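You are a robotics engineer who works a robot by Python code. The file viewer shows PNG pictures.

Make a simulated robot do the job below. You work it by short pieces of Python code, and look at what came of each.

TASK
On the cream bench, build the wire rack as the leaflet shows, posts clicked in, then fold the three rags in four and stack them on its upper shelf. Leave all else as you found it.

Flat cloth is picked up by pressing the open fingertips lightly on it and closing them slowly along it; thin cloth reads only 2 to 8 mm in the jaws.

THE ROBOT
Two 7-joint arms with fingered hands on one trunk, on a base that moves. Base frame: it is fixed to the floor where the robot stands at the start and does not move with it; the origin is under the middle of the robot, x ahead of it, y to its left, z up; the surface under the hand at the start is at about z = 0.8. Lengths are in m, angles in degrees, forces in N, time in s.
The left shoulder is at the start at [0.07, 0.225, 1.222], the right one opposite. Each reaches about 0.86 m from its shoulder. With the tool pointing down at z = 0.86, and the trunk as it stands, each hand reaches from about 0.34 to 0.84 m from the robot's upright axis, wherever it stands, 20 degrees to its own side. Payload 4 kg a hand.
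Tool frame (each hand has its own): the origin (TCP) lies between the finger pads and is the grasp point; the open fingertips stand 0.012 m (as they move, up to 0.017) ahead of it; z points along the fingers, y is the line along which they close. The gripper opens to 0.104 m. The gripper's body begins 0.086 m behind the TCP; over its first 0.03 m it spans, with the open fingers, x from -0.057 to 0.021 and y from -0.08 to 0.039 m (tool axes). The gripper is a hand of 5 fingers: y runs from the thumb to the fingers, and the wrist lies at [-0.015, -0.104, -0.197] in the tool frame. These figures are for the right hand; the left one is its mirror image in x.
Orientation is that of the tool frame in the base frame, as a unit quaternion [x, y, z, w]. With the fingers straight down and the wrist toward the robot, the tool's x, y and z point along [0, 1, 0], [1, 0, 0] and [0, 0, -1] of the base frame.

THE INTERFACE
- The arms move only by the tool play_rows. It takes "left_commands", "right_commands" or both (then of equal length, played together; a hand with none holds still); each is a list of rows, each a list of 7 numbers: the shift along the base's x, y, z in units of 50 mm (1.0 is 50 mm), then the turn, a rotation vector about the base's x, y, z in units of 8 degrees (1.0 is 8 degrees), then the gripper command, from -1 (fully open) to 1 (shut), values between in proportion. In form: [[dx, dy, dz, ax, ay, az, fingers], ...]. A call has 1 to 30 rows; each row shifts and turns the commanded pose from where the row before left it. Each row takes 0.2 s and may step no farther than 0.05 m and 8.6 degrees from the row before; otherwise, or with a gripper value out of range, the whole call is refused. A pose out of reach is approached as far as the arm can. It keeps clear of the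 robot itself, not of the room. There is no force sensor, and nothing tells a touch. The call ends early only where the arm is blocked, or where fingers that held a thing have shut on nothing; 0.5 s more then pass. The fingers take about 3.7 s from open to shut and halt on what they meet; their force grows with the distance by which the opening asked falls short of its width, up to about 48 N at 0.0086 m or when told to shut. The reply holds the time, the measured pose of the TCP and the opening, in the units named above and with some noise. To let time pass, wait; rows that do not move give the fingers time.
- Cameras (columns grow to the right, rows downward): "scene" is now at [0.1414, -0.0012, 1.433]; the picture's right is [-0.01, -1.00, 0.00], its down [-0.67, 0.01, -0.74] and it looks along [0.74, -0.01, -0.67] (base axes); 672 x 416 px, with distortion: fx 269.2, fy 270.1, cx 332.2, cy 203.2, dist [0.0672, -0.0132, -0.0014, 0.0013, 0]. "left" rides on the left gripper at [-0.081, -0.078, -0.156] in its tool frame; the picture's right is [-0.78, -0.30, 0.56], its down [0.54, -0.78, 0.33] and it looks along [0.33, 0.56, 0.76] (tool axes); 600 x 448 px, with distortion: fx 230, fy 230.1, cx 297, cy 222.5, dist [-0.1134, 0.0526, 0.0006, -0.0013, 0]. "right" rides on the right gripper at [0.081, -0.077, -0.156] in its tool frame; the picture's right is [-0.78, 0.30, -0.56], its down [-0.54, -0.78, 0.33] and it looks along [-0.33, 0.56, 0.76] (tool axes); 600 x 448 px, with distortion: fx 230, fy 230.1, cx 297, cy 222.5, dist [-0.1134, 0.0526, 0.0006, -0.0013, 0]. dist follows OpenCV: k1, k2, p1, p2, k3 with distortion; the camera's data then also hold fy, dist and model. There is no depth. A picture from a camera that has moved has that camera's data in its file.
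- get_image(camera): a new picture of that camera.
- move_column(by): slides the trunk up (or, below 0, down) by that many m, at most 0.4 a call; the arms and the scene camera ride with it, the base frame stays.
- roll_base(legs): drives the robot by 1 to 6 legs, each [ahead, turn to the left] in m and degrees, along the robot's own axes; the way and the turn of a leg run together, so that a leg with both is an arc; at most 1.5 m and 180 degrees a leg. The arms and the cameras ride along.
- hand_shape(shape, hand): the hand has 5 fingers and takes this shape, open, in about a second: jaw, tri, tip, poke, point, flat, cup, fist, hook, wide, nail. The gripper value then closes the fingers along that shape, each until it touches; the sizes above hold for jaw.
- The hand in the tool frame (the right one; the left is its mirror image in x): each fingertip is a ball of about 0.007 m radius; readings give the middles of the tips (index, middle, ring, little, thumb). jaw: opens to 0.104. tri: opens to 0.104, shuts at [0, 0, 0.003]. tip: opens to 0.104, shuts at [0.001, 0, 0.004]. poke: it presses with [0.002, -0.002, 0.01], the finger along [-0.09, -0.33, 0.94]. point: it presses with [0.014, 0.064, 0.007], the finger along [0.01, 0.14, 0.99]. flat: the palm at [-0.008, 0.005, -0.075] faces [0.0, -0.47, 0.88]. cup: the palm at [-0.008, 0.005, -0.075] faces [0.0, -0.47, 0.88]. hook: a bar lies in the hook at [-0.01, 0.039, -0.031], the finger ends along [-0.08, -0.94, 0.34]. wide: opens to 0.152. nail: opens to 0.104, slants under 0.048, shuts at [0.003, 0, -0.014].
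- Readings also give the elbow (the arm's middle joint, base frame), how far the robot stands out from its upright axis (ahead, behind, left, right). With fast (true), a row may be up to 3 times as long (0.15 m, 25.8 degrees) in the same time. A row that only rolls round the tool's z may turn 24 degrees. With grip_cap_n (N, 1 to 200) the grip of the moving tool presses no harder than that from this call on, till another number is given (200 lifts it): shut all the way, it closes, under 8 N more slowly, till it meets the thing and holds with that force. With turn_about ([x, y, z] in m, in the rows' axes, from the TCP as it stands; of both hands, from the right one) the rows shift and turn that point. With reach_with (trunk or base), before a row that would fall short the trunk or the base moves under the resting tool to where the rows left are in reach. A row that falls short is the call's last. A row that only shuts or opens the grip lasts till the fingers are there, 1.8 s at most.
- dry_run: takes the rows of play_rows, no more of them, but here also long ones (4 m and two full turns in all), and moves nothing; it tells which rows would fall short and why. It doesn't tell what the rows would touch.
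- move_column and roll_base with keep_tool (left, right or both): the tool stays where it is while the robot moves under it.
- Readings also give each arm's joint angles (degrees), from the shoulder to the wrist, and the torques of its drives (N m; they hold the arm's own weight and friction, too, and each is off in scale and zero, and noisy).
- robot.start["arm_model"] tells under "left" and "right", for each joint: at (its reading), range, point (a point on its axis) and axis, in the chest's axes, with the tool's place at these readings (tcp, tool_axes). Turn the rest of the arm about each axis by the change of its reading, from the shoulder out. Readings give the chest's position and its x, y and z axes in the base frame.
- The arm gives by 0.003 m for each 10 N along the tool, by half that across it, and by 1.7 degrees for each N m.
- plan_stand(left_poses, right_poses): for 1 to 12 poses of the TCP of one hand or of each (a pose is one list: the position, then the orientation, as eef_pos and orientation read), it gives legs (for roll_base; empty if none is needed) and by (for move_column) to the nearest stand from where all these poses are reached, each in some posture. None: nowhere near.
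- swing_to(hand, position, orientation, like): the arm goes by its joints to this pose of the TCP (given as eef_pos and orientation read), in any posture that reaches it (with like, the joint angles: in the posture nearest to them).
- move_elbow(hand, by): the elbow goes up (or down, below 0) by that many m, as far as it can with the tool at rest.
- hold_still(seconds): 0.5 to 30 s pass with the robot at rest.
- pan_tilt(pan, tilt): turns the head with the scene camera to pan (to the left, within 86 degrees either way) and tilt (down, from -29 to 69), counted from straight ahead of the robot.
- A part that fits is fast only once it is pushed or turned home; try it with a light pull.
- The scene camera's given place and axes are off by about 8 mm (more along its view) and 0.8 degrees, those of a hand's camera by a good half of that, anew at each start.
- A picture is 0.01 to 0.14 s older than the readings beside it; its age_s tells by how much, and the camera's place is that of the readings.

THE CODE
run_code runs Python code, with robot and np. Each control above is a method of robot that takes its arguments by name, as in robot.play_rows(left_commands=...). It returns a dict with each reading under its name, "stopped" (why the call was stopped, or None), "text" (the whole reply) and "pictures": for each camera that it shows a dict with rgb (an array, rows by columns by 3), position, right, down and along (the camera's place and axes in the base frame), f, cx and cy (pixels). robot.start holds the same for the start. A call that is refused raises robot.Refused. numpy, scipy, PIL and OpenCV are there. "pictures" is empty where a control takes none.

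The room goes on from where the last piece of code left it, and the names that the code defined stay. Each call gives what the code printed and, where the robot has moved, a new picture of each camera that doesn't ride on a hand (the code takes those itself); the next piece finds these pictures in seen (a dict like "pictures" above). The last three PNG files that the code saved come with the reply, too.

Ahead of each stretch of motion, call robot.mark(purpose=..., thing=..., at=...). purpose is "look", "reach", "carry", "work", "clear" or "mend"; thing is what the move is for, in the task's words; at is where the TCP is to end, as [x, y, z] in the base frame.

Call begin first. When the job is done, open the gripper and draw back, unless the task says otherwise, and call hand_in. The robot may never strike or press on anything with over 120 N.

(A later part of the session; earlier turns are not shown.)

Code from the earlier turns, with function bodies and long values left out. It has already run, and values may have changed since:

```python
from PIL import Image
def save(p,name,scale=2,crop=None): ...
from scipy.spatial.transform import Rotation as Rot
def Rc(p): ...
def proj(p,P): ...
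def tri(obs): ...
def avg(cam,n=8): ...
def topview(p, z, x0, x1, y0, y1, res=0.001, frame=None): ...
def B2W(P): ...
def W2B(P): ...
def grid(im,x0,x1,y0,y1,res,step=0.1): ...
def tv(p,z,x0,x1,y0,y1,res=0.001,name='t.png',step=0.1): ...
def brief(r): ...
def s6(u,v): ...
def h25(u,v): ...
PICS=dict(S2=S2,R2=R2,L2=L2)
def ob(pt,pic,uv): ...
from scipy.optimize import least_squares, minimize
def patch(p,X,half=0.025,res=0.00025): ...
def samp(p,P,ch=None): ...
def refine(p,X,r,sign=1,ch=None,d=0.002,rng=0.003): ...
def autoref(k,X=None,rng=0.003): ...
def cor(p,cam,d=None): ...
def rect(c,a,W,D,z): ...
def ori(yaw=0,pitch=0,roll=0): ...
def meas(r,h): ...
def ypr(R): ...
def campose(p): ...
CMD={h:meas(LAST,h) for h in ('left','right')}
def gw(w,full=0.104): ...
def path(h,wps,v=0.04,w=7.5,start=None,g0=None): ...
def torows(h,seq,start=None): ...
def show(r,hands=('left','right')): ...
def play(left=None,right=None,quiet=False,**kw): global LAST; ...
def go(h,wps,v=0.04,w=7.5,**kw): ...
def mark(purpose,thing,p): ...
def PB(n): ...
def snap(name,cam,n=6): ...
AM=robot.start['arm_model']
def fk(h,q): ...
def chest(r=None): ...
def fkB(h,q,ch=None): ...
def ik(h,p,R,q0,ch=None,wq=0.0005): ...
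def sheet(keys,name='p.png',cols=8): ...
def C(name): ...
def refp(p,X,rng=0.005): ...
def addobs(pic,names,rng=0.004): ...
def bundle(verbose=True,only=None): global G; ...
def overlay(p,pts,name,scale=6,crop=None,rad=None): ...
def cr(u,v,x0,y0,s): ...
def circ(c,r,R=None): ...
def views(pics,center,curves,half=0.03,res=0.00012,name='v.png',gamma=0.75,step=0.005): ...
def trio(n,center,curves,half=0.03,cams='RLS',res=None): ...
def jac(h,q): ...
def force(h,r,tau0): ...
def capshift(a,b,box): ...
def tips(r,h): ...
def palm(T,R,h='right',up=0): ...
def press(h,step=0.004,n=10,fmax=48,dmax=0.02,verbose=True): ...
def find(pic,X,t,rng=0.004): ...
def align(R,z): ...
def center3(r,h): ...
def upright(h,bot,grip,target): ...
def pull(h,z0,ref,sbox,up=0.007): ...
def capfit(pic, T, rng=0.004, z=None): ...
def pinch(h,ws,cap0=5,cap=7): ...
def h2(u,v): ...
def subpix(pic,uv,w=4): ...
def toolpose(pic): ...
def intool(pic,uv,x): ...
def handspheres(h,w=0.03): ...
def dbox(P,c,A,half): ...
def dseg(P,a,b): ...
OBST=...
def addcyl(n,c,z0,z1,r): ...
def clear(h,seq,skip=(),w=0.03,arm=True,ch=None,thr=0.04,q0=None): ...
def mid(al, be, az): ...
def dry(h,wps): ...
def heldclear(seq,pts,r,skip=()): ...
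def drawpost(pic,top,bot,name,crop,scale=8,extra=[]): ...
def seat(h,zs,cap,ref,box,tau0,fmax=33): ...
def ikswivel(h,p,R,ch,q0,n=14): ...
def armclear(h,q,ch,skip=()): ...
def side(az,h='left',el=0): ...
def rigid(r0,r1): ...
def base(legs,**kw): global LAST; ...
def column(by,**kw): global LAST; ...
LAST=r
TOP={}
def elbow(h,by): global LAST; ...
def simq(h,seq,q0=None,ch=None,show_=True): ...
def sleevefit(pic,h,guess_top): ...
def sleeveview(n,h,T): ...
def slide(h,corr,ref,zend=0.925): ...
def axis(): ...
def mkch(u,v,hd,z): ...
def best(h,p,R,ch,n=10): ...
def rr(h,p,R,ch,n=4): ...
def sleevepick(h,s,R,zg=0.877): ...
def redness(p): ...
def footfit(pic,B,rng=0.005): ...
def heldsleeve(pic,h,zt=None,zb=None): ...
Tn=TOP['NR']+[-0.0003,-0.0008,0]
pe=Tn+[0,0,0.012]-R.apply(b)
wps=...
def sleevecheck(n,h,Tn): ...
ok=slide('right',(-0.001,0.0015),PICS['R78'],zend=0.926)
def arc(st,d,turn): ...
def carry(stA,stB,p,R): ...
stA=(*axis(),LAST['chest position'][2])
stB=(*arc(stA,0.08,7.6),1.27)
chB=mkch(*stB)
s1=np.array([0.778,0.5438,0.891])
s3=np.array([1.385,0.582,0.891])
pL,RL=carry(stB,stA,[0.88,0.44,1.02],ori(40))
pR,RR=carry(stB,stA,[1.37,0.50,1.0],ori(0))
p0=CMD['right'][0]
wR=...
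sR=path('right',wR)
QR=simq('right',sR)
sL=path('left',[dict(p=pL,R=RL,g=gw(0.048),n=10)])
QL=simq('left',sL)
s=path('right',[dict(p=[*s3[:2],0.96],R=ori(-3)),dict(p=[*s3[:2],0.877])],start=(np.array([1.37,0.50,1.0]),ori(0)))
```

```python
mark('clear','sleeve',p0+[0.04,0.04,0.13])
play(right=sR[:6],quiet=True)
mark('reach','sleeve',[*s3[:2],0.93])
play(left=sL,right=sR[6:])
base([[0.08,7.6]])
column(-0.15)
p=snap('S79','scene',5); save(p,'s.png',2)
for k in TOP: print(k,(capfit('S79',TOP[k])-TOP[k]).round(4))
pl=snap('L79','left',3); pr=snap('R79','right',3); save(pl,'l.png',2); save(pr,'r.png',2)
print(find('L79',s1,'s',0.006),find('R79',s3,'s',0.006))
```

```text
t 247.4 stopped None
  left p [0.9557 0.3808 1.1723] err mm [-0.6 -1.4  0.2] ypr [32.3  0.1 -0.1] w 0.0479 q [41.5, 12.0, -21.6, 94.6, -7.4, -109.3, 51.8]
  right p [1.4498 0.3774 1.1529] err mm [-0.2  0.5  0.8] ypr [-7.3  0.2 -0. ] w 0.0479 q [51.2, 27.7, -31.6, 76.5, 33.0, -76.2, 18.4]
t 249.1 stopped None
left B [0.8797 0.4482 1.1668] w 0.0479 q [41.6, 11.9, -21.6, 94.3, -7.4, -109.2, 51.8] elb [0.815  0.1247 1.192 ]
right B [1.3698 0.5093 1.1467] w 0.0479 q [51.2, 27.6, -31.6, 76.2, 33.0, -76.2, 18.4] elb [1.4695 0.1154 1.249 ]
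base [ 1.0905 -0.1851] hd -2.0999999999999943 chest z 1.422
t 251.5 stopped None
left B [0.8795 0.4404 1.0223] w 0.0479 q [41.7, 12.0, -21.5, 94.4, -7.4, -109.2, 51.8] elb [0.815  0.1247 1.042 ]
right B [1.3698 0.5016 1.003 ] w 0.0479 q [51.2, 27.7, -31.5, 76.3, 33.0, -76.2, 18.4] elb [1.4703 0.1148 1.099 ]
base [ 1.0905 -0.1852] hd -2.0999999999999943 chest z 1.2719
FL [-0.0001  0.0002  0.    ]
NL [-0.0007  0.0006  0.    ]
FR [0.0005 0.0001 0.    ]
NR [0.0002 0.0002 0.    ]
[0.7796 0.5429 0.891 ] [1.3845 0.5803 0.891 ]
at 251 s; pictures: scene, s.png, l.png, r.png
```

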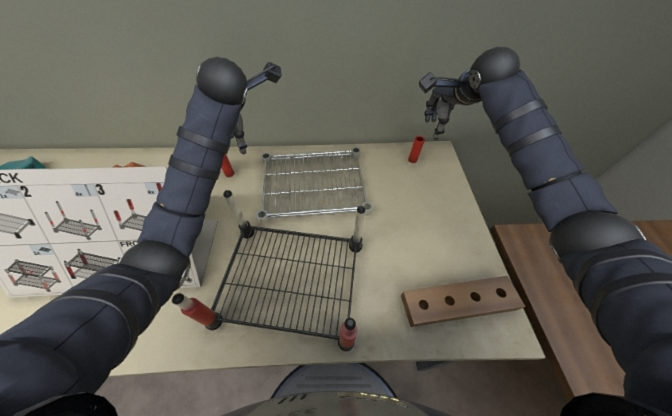

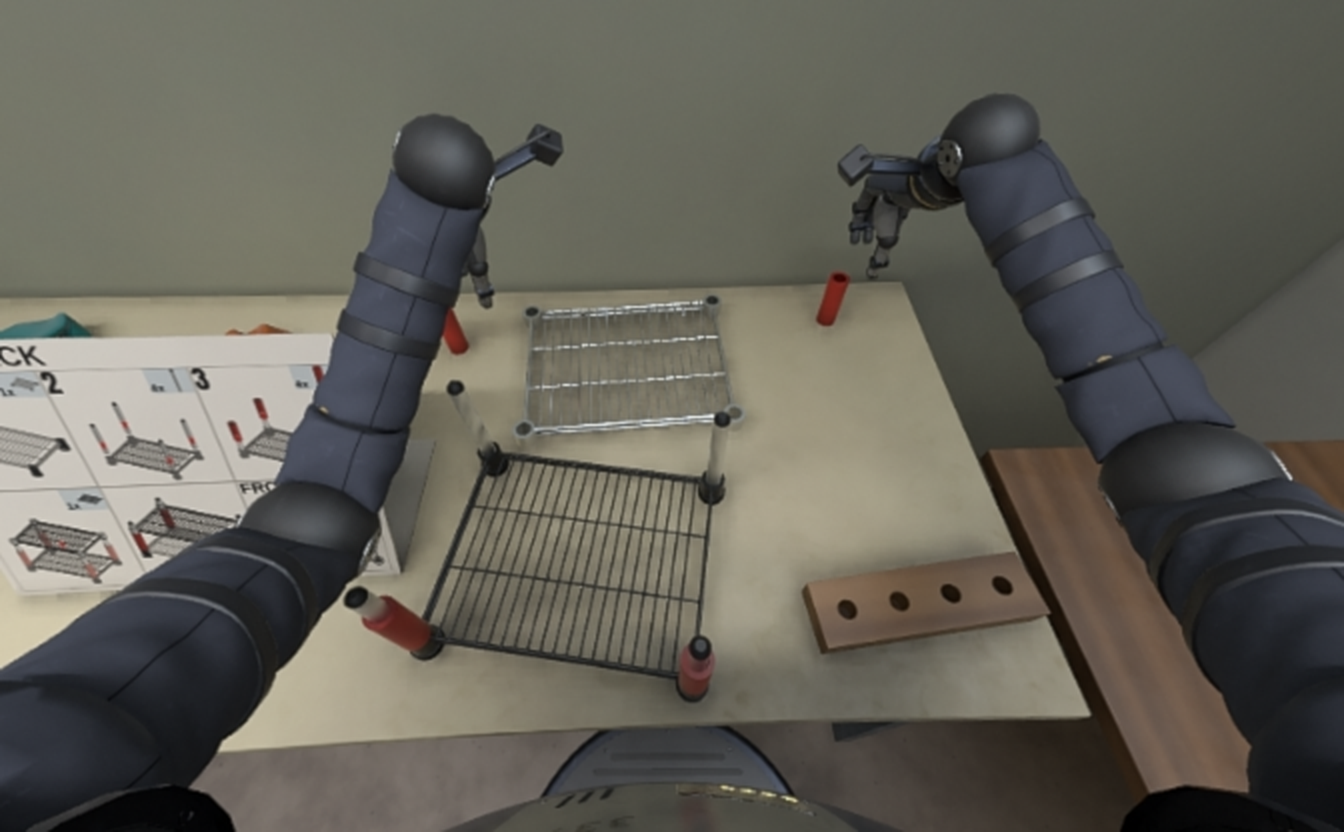

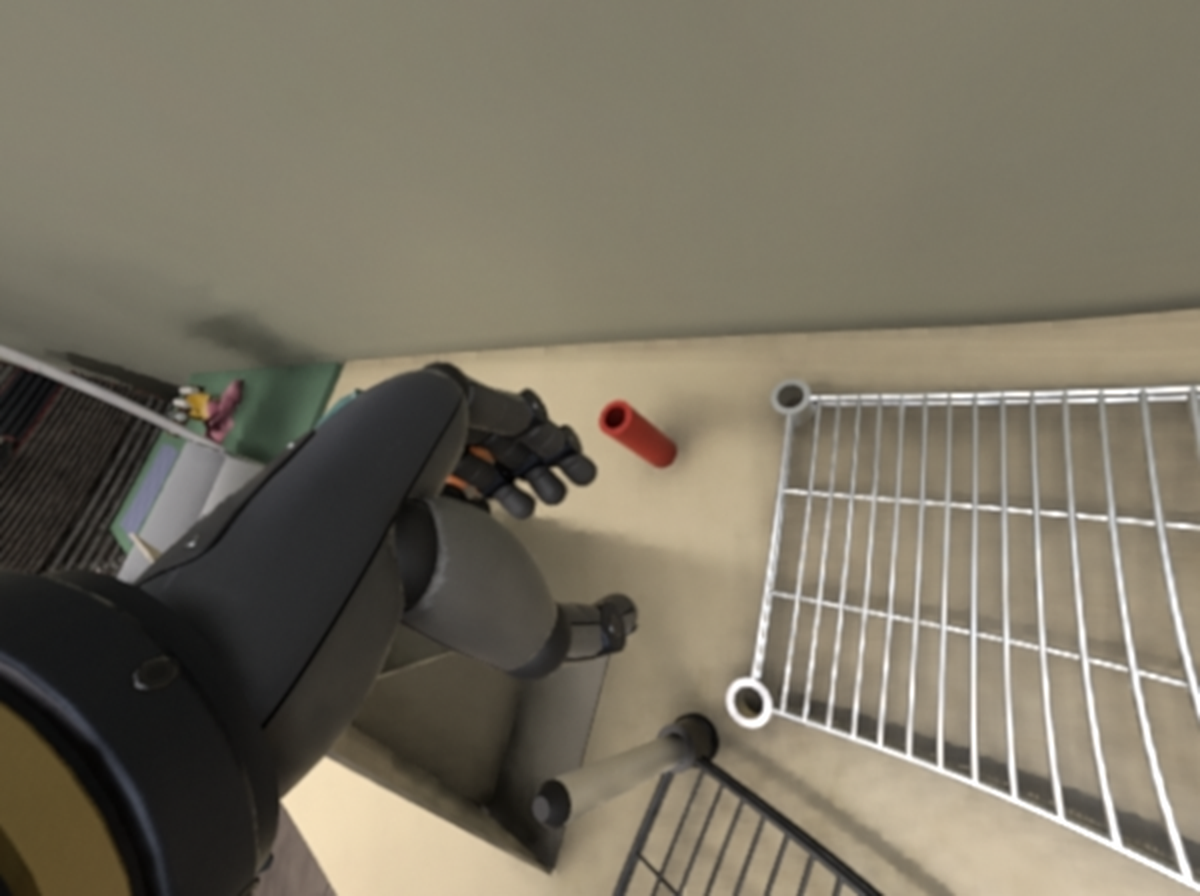

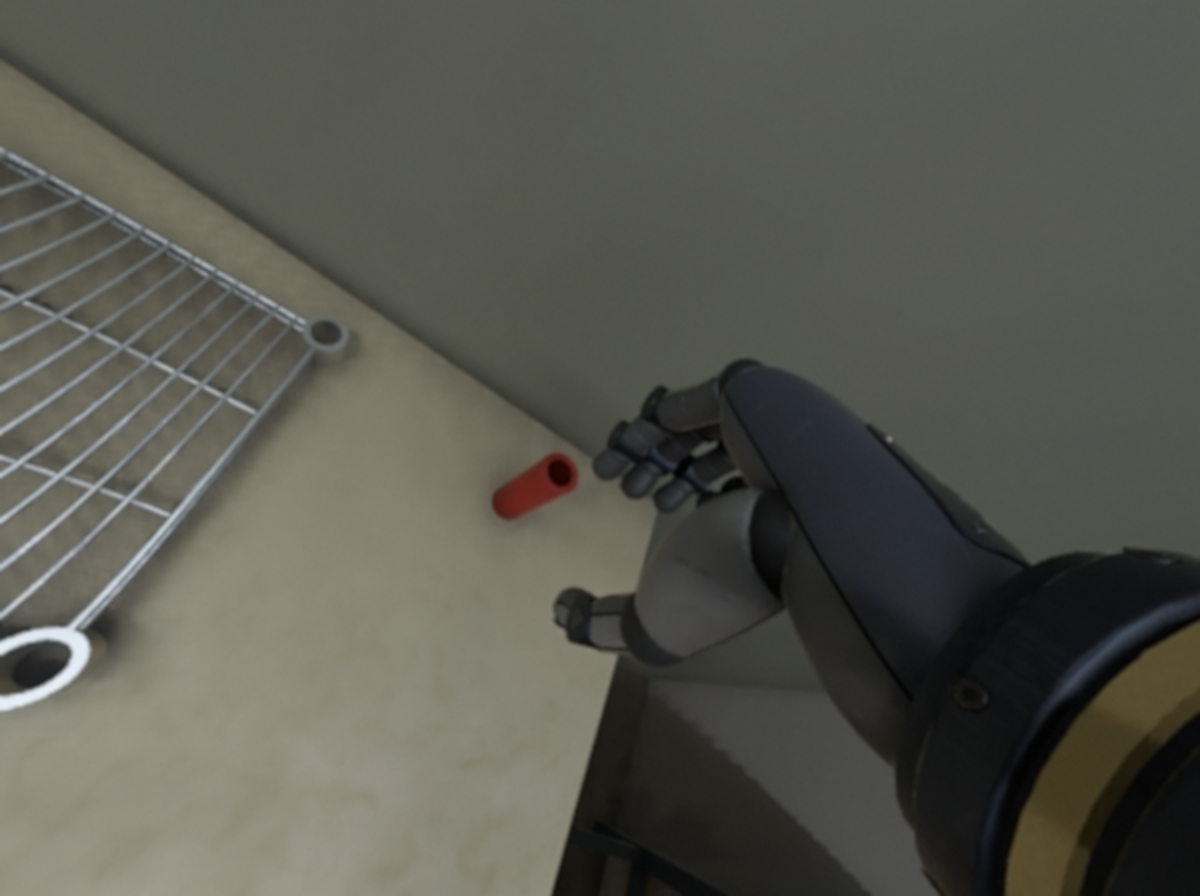

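```python
def armclr(h,Q,ch=None,skip=()):
    best={}
    for i,q in enumerate(Q):
        pts=fkB(h,q,ch)[2]; F=np.vstack([np.linspace(pts[1],pts[3],8),np.linspace(pts[3],pts[5],10)]); rr=np.concatenate([np.full(8,0.058),np.linspace(0.055,0.04,10)])
        for n,f in OBST.items():
            if n in skip: continue
            d=(f(F)-rr).min()
            if d<best.get(n,(0.06,))[0]: best[n]=(round(float(d),3),i)
    print('arm clearance',best)
def swivel(h,q,dz,ch=None):
    p,R,pts=fkB(h,q,ch); z=pts[3][2]+dz; lo,hi=np.array(AM[h]['range']).T
    def f(x):
        P,Q,pp=fkB(h,x,ch); return np.concatenate([(P-p)*10,(Q*R.inv()).as_rotvec(),[pp[3][2]-z]])
    return least_squares(f,np.clip(q,lo+.01,hi-.01),bounds=(lo,hi)).x
q=np.array(LAST['left_joint angles'],float); armclr('left',[q])
for dz in (0,0.06,0.1,0.14):
    q1=swivel('left',q,dz)
    for yw in (55,65):
        s=path('left',[dict(p=[*s1[:2],0.96],R=ori(yw)),dict(p=[*s1[:2],0.877]),dict(p=[*s1[:2],0.95]),dict(p=[0.85,0.42,1.09],R=ori(20)),dict(p=[0.8705,0.3217,1.08],R=ori(0)),dict(p=[0.8705,0.3217,0.925])])
        print(dz,yw,end=' '); Q=simq('left',s,q1); armclr('left',Q)
```

```text
arm clearance {'postNL': (0.002, 0), 's4': (0.047, 0)}
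0 55 q end [ 10.  25. -13. 120.  15. -87.  24.] max step 13.0 min margin 0.0 joint 6 err 0.0 elbow [ 0.73 -0.03  0.98]
arm clearance {'postNL': (0.002, 0), 's4': (0.047, 0), 'leaflet': (0.013, 7), 'postFL': (0.046, 7)}
0 65 q end [ 10.  26. -13. 120.  15. -87.  25.] max step 17.0 min margin 0.0 joint 6 err 0.0 elbow [ 0.73 -0.03  0.98]
arm clearance {'postNL': (0.002, 0), 's4': (0.047, 0), 'leaflet': (0.026, 7), 'postFL': (0.054, 7)}
0.06 55 q end [ 26.  50. -41. 120.  26. -77.  52.] max step 13.0 min margin 12.0 joint 6 err 0.0 elbow [0.63 0.01 1.08]
arm clearance {'leaflet': (-0.001, 7)}
0.06 65 q end [ 26.  50. -41. 120.  26. -77.  52.] max step 17.0 min margin 11.0 joint 6 err 0.0 elbow [0.63 0.01 1.08]
arm clearance {'leaflet': (0.017, 7)}
0.1 55 q end [ 40.  57. -59. 120.  29. -71.  62.] max step 13.0 min margin 15.0 joint 6 err 0.0 elbow [0.61 0.03 1.13]
arm clearance {'leaflet': (-0.001, 7)}
0.1 65 q end [ 39.  57. -59. 120.  29. -71.  62.] max step 17.0 min margin 14.0 joint 6 err 0.0 elbow [0.61 0.03 1.13]
arm clearance {'leaflet': (0.016, 7)}
0.14 55 q end [ 53.  60. -75. 120.  31. -67.  70.] max step 13.0 min margin 18.0 joint 4 err 0.0 elbow [0.6  0.05 1.17]
arm clearance {'leaflet': (0.005, 7)}
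0.14 65 q end [ 53.  60. -75. 120.  31. -67.  69.] max step 17.0 min margin 18.0 joint 4 err 0.0 elbow [0.6  0.05 1.17]
arm clearance {'leaflet': (0.019, 7)}
at 251 s; pictures: none, as the robot has not moved
```

```python
mark('reach','sleeve',[*s1[:2],0.93])
elbow('left',0.07)
s1=np.array([0.779,0.5432,0.891]); s3=np.array([1.3847,0.581,0.891])
sL=path('left',[dict(p=[s1[0]+0.01,s1[1]-0.008,0.965],R=ori(68)),dict(p=[*s1[:2],0.93],v=0.02)]); sR=path('right',[dict(p=[s3[0],s3[1]-0.008,0.965],R=ori(-3),n=4),dict(p=[*s3[:2],0.93],v=0.02)])
for h,s in (('left',sL),('right',sR)):
    s_=s+path(h,[dict(p=[*s[-1][0][:2],0.877])],start=s[-1][:2]); Q=simq(h,s_); armclr(h,Q); clear(h,s_,w=0.048,arm=False)
```

```text
t 252.7 stopped None
  left p [0.8793 0.4408 1.0219] err mm [0. 0. 0.] ypr [39.9  0.2 -0.1] w 0.0479 q [54.9, 29.7, -48.1, 94.3, 20.3, -106.7, 75.8]
elbow [0.7258 0.1468 1.113 ]
q end [ 62.  13. -49.  30.  11. -78.  87.] max step 15.0 min margin 10.0 joint 6 err 0.0 elbow [0.82 0.19 1.13]
arm clearance {'leaflet': (0.023, 8)}
clearance (m,row,sphere of 84): {'s1': (0.0093, 7, 68)} q end 
q end [ 62.  12. -33.  24.  32. -45.   4.] max step 9.0 min margin 22.0 joint 4 err 0.0 elbow [1.38 0.17 1.13]
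arm clearance {}
clearance (m,row,sphere of 84): {'wall': (0.034, 7, 21), 's3': (0.009, 7, 68)} q end
at 253 s; pictures: scene
```

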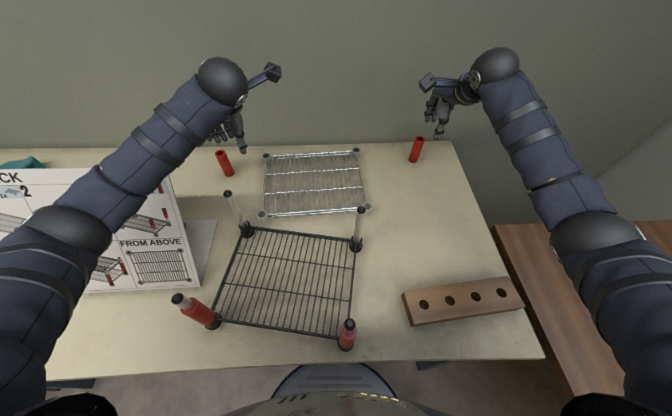

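```python
play(left=sL,right=sR)
snap('L80','left',4); snap('R80','right',4)
a1=find('L80',s1,'s'); a3=find('R80',s3,'s'); print(a1,a3)
views(['L80'],a1,[(circ(a1,0.015),(0,255,0)),(circ(a1,0.0096),(0,255,0))],half=0.025,name='a.png')
views(['R80'],a3,[(circ(a3,0.015),(0,255,0)),(circ(a3,0.0096),(0,255,0))],half=0.025,name='b.png')
save(C('L80'),'l.png',2)
```

```text
t 255.1 stopped None
  left p [0.7795 0.5428 0.9298] err mm [ 0.5 -0.4 -0.2] ypr [68.1  0.   0. ] w 0.0479 q [63.2, 16.6, -47.7, 40.9, 11.4, -86.8, 85.4]
  right p [1.3843 0.5804 0.9298] err mm [-0.4 -0.6 -0.2] ypr [-3.2 -0.1 -0.2] w 0.0479 q [61.4, 15.3, -33.3, 37.2, 30.3, -55.4, 9.2]
[0.7801 0.5434 0.891 ] [1.3849 0.5806 0.891 ]
at 255 s; pictures: scene, a.png, b.png, l.png
```

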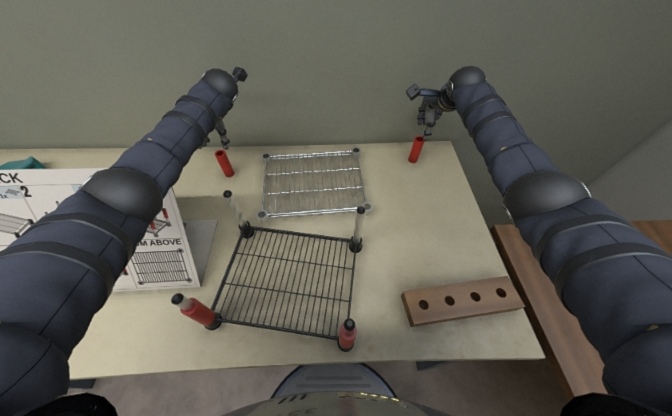

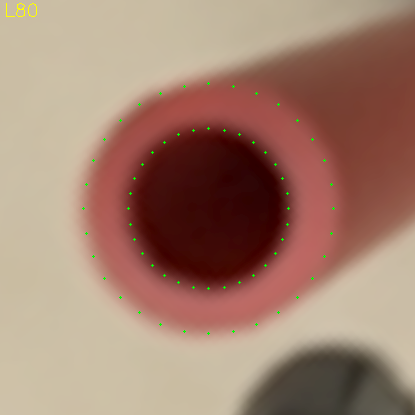

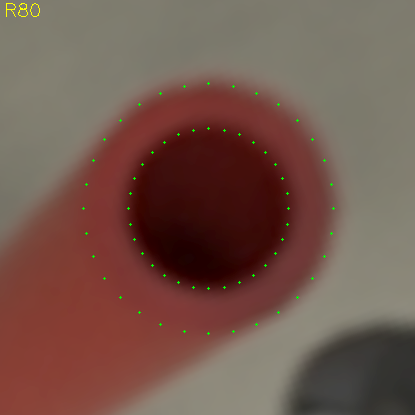

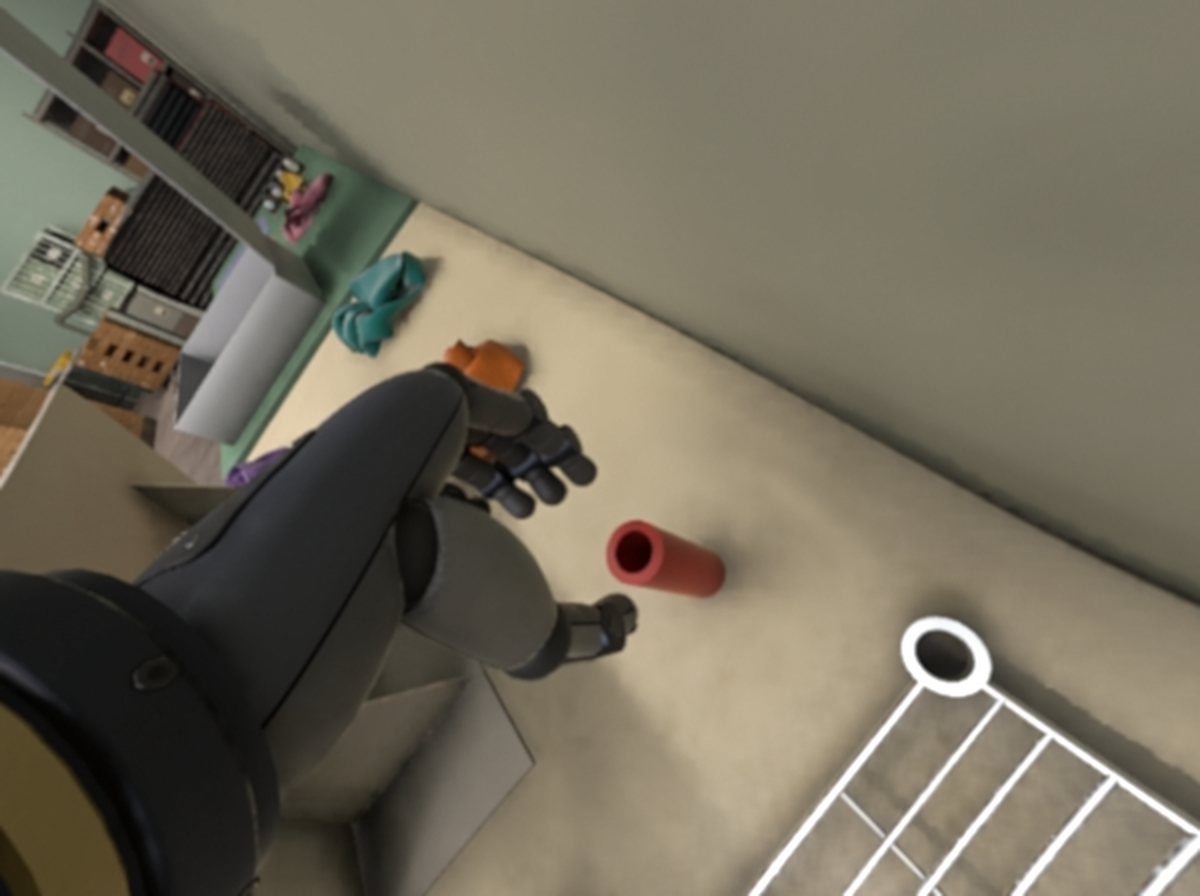

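```python
def pickseq(h,s,zg=0.877):
    sg=1 if h=='left' else -1; R=CMD[h][1]
    err=meas(LAST,h)[0]-CMD[h][0]; err[2]=0
    p=np.array([s[0],s[1],zg])-R.apply([0.0012*sg,-0.0002,0])-err*0.7
    return path(h,[dict(p=[p[0],p[1],0.905],n=1),dict(p=p,n=2)]+[dict(g=gw(w),gnow=True) for w in (0.043,0.039,0.035,0.031,0.027)]+[dict(g=1,gnow=True,n=2)])
sL=pickseq('left',a1+[0.0002,0,0]); sR=pickseq('right',a3+[0.0002,0,0])
mark('reach','sleeve',sL[-1][0])
r=play(left=sL,right=sR,grip_cap_n=4)
print(tips(r,'left'),tips(r,'right'))
cl=snap('L81','left',3); cr_=snap('R81','right',3)
Image.fromarray(np.hstack([cl['rgb'][180:340,200:400],cr_['rgb'][180:340,200:400]])).resize((1400,560),Image.LANCZOS).save('a.png')
HL=heldsleeve('L81','left',0.891); HR=heldsleeve('R81','right',0.891)
```

```text
t 258.8 stopped None
  left p [0.7807 0.5445 0.8768] err mm [ 0.5 -0.4 -0.2] ypr [68.1  0.   0.1] w 0.0266 q [62.5, 11.9, -48.0, 28.6, 9.5, -77.1, 86.9]
  right p [1.3839 0.5806 0.8766] err mm [-0.3 -0.7 -0.4] ypr [-3.2 -0.1 -0.2] w 0.0266 q [61.9, 11.4, -32.7, 24.2, 30.9, -45.3, 4.9]
[[-5.4, 21.0, 4.7], [10.7, 21.7, 4.5], [0.2, -19.4, 3.7]] [[6.0, 20.6, 4.4], [-10.9, 22.2, 3.9], [-0.3, -20.1, 3.9]]
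top tool [  1.49     0.7563 -14.1969] foot tool [ 1.8432  1.9031 76.8043]
top tool [ -1.0075   0.6678 -14.3982] foot tool [-1.2785  1.9499 76.6004]
at 259 s; pictures: scene, a.png
```

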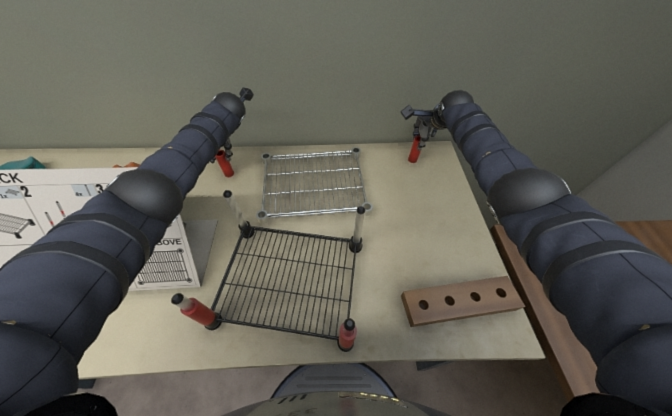

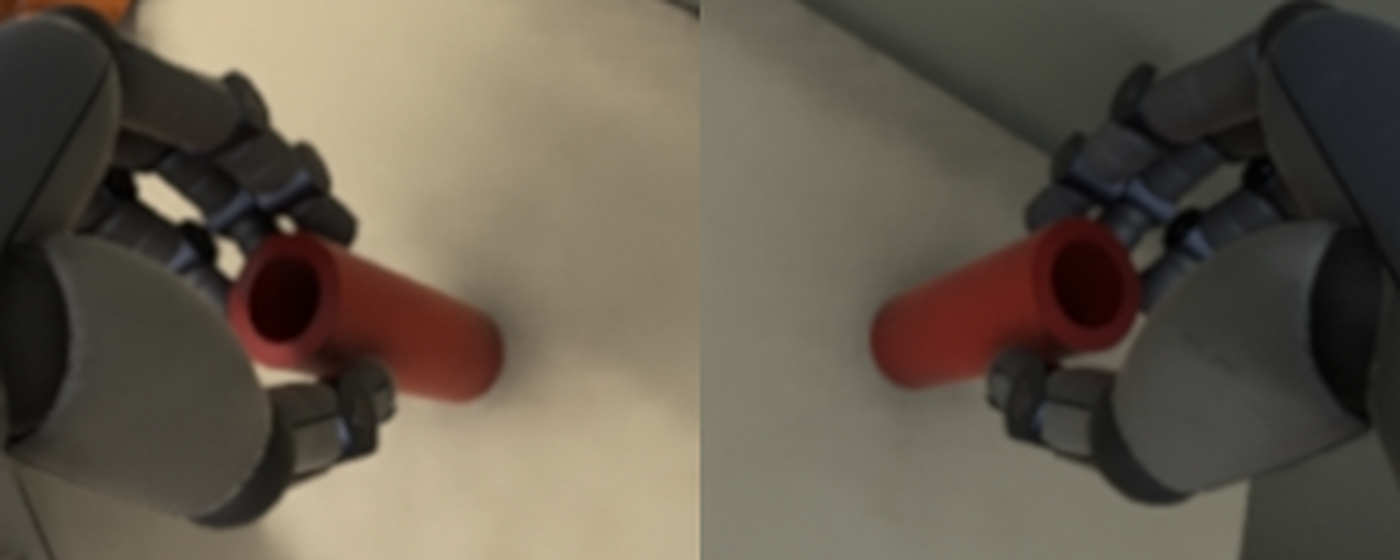

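```python
OBST.pop('s1',None); OBST.pop('s3',None)
TL=TOP['FL']; TR=TOP['FR']; RL=ori(-5); RR=ori(25)
peL=TL+[0,0,0.018]-RL.apply(HL[3]*[1,0.6,1]); peR=TR+[0,0,0.018]-RR.apply(HR[3]*[1,0.6,1])
pl0=CMD['left'][0]; pr0=CMD['right'][0]
sL=path('left',[dict(p=pl0+[0,0,0.012],n=1),dict(p=pl0+[0.005,-0.005,0.07],v=0.03),dict(p=[0.85,0.44,1.06],R=ori(30),n=6),dict(p=peL+[0,0.035,0.008],R=ori(0),n=4),dict(p=peL,R=RL,n=2)])
sR=path('right',[dict(p=pr0+[0,0,0.012],n=1),dict(p=pr0+[0,-0.01,0.07],v=0.03),dict(p=[1.26,0.40,1.06],R=ori(12),n=6),dict(p=peR+[0.02,0.03,0.008],R=ori(22),n=4),dict(p=peR,R=RR,n=2)])
for h,s,H in (('left',sL,HL),('right',sR,HR)):
    print(len(s)); heldclear(s,np.linspace(H[2],H[3],6),0.015)
    s_=s+path(h,[dict(p=[*s[-1][0][:2],0.925])],start=s[-1][:2]); Q=simq(h,s_); armclr(h,Q); clear(h,s_,w=0.03,arm=False)
```

```text
15
held bench -0.0028 0
held postFL -0.0015 14
q end [ 27.  53. -43. 119.  30. -72.  49.] max step 14.0 min margin 12.0 joint 6 err 0.0 elbow [0.62 0.01 1.09]
arm clearance {'leaflet': (0.026, 0)}
clearance (m,row,sphere of 84): {'postFL': (0.0062, 17, 68), 'leaflet': (0.0389, 18, 63)} q end 
15
held bench -0.0026 0
held postFR -0.0015 14
q end [ 26.  28. -48. 121.  22. -82.  31.] max step 15.0 min margin 7.0 joint 6 err 0.0 elbow [1.46 0.02 1.01]
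arm clearance {}
clearance (m,row,sphere of 84): {'wall': (0.0366, 0, 21), 'postFR': (0.0061, 18, 0)} q end
at 259 s; pictures: none, as the robot has not moved
```

```python
mark('carry','sleeve',[*peL[:2],0.925])
play(left=sL,right=sR)
CL=sleevecheck(82,'left',TL); import shutil; shutil.copy('v.png','a.png')
CR=sleevecheck(83,'right',TR)
```

```text
t 262.4 stopped None
  left p [0.8738 0.321  1.0808] err mm [ 1.6  0.5 -1. ] ypr [-4.9 -0.4  0. ] w 0.0266 q [46.8, 52.7, -36.2, 126.1, 48.8, -94.1, 47.2]
  right p [1.1649 0.2661 1.0808] err mm [-0.3 -0.5 -0.8] ypr [24.9 -0.1 -0.3] w 0.0255 q [50.1, 26.3, -44.8, 128.5, 42.0, -103.5, 40.6]
top tool [  1.6054   1.8756 -13.5137] foot tool [-0.0675  1.7953 77.4859]
foot [0.8739 0.3222 1.0033] top [0.8724 0.3231 1.0943] cap hand [0.8708 0.3204 0.987 ] cap scene [0.8709 0.3208 0.987 ] [[-5.4, 21.0, 4.7], [10.8, 21.4, 4.0], [-1.0, -19.8, 2.4]]
top tool [ -1.5575   1.4998 -13.5033] foot tool [ 0.376   1.0535 77.4886]
foot [1.1645 0.267  1.0033] top [1.1656 0.2681 1.0943] cap hand [1.1648 0.2659 0.987 ] cap scene [1.1651 0.2651 0.987 ] [[6.0, 20.6, 4.4], [-11.2, 20.2, 3.4], [-0.3, -20.1, 3.9]]
at 262 s; pictures: scene, a.png, v.png
```

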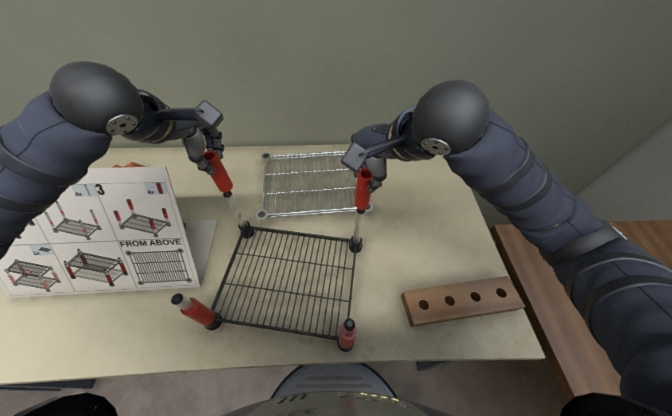

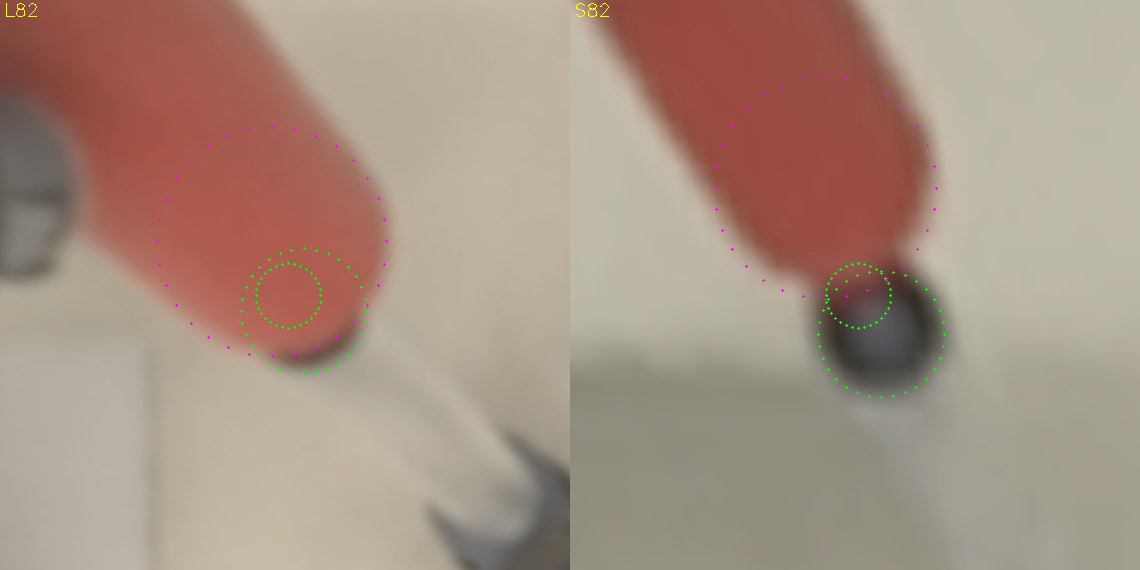

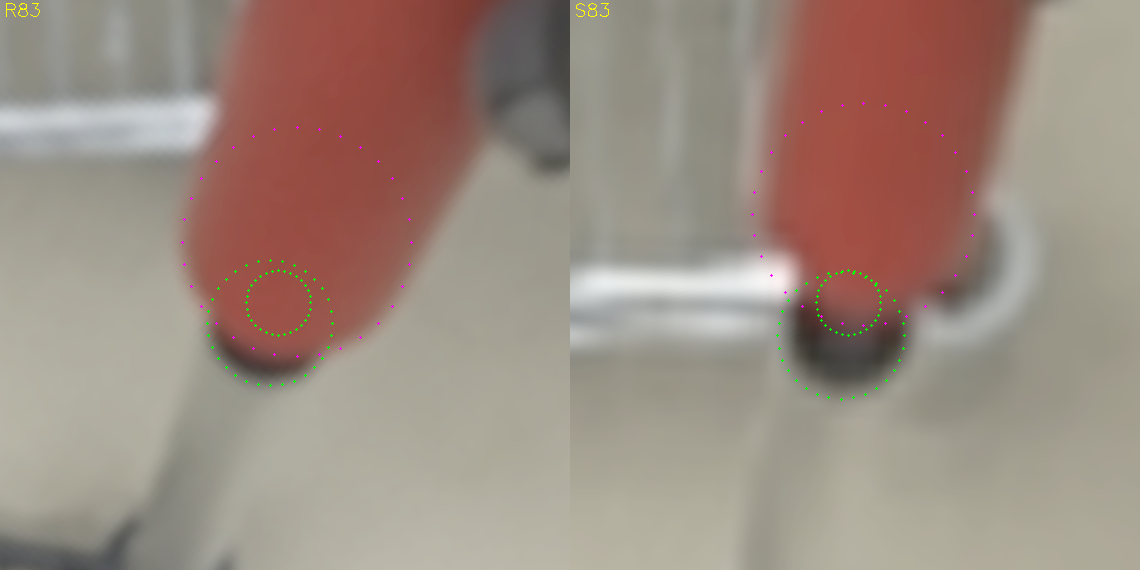

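```python
P0={'left':CMD['left'][0]+[-0.0028,-0.0002,0],'right':CMD['right'][0]+[0.001,0.0006,0]}
BOX={'left':(268,246,298,282),'right':(298,246,328,282)}; REF={'left':PICS['L82'],'right':PICS['R83']}
r=play(**{h:path(h,[dict(p=P0[h]-[0,0,0.01],n=1),dict(p=P0[h]-[0,0,0.04],n=4)]) for h in P0},quiet=True)
sh={h:capshift(REF[h],avg(h,2),BOX[h]) for h in P0}; print(sh,[tips(r,h) for h in P0],r['stopped'])
if not r['stopped'] and all(max(abs(s[0]),abs(s[1]))<3 for s in sh.values()):
    r=play(**{h:path(h,[dict(p=[*P0[h][:2],0.945],n=5),dict(p=[*P0[h][:2],0.925],n=2)]) for h in P0})
cl=snap('L84','left',3); cr_=snap('R84','right',3)
Image.fromarray(np.hstack([cl['rgb'][180:340,200:400],cr_['rgb'][180:340,200:400]])).resize((1400,560),Image.LANCZOS).save('a.png')
```

```text
{'left': (0.0, 0.0, 1.0), 'right': (0.0, 0.25, 1.0)} [[[-5.4, 21.0, 4.7], [10.8, 21.4, 4.0], [-1.0, -19.8, 2.4]], [[5.6, 19.4, 3.8], [-11.2, 20.2, 3.4], [-0.3, -20.1, 3.9]]] None
t 265.7 stopped None
  left p [0.8705 0.3203 0.9238] err mm [ 1.   0.1 -1.2] ypr [-5.  -0.1  0.2] w 0.0262 q [27.7, 53.2, -44.1, 119.3, 29.7, -71.8, 49.3]
  right p [1.1656 0.2663 0.9244] err mm [-0.6 -0.9 -0.6] ypr [24.9 -0.2 -0.2] w 0.0258 q [31.7, 31.7, -54.1, 121.3, 24.1, -79.9, 37.0]
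at 266 s; pictures: scene, a.png
```

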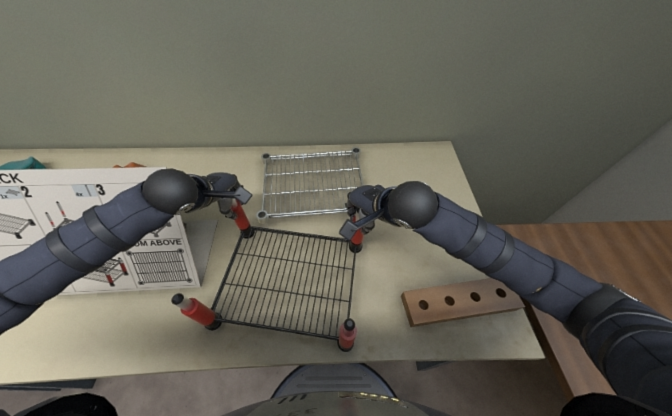

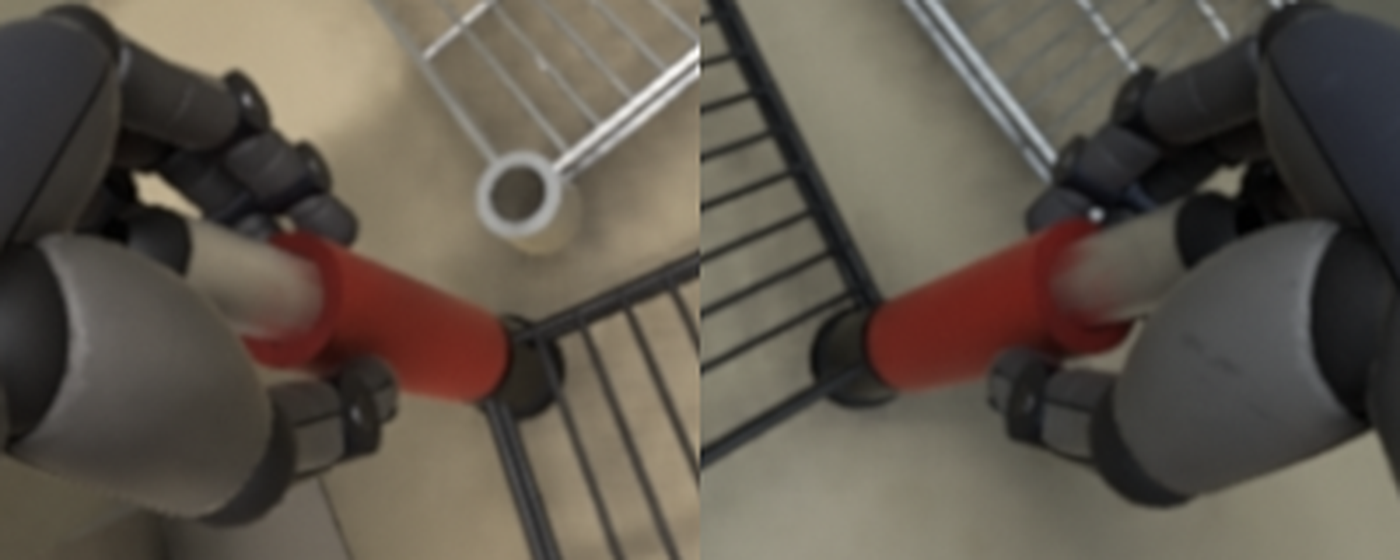

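```python
a=tv(C('L79'),0.821,0.87,1.10,0.34,0.63,0.0003,'a.png',0.05)
b=tv(C('R76'),0.821,1.02,1.25,0.34,0.63,0.0003,'b.png',0.05)
Image.fromarray(np.hstack([a,b])).save('a.png')
save(C('L84'),'l.png',2.4); save(C('R84'),'r.png',2.4)
import os; os.utime('a.png')
```

```text
at 266 s; pictures: l.png, a.png, r.png
```

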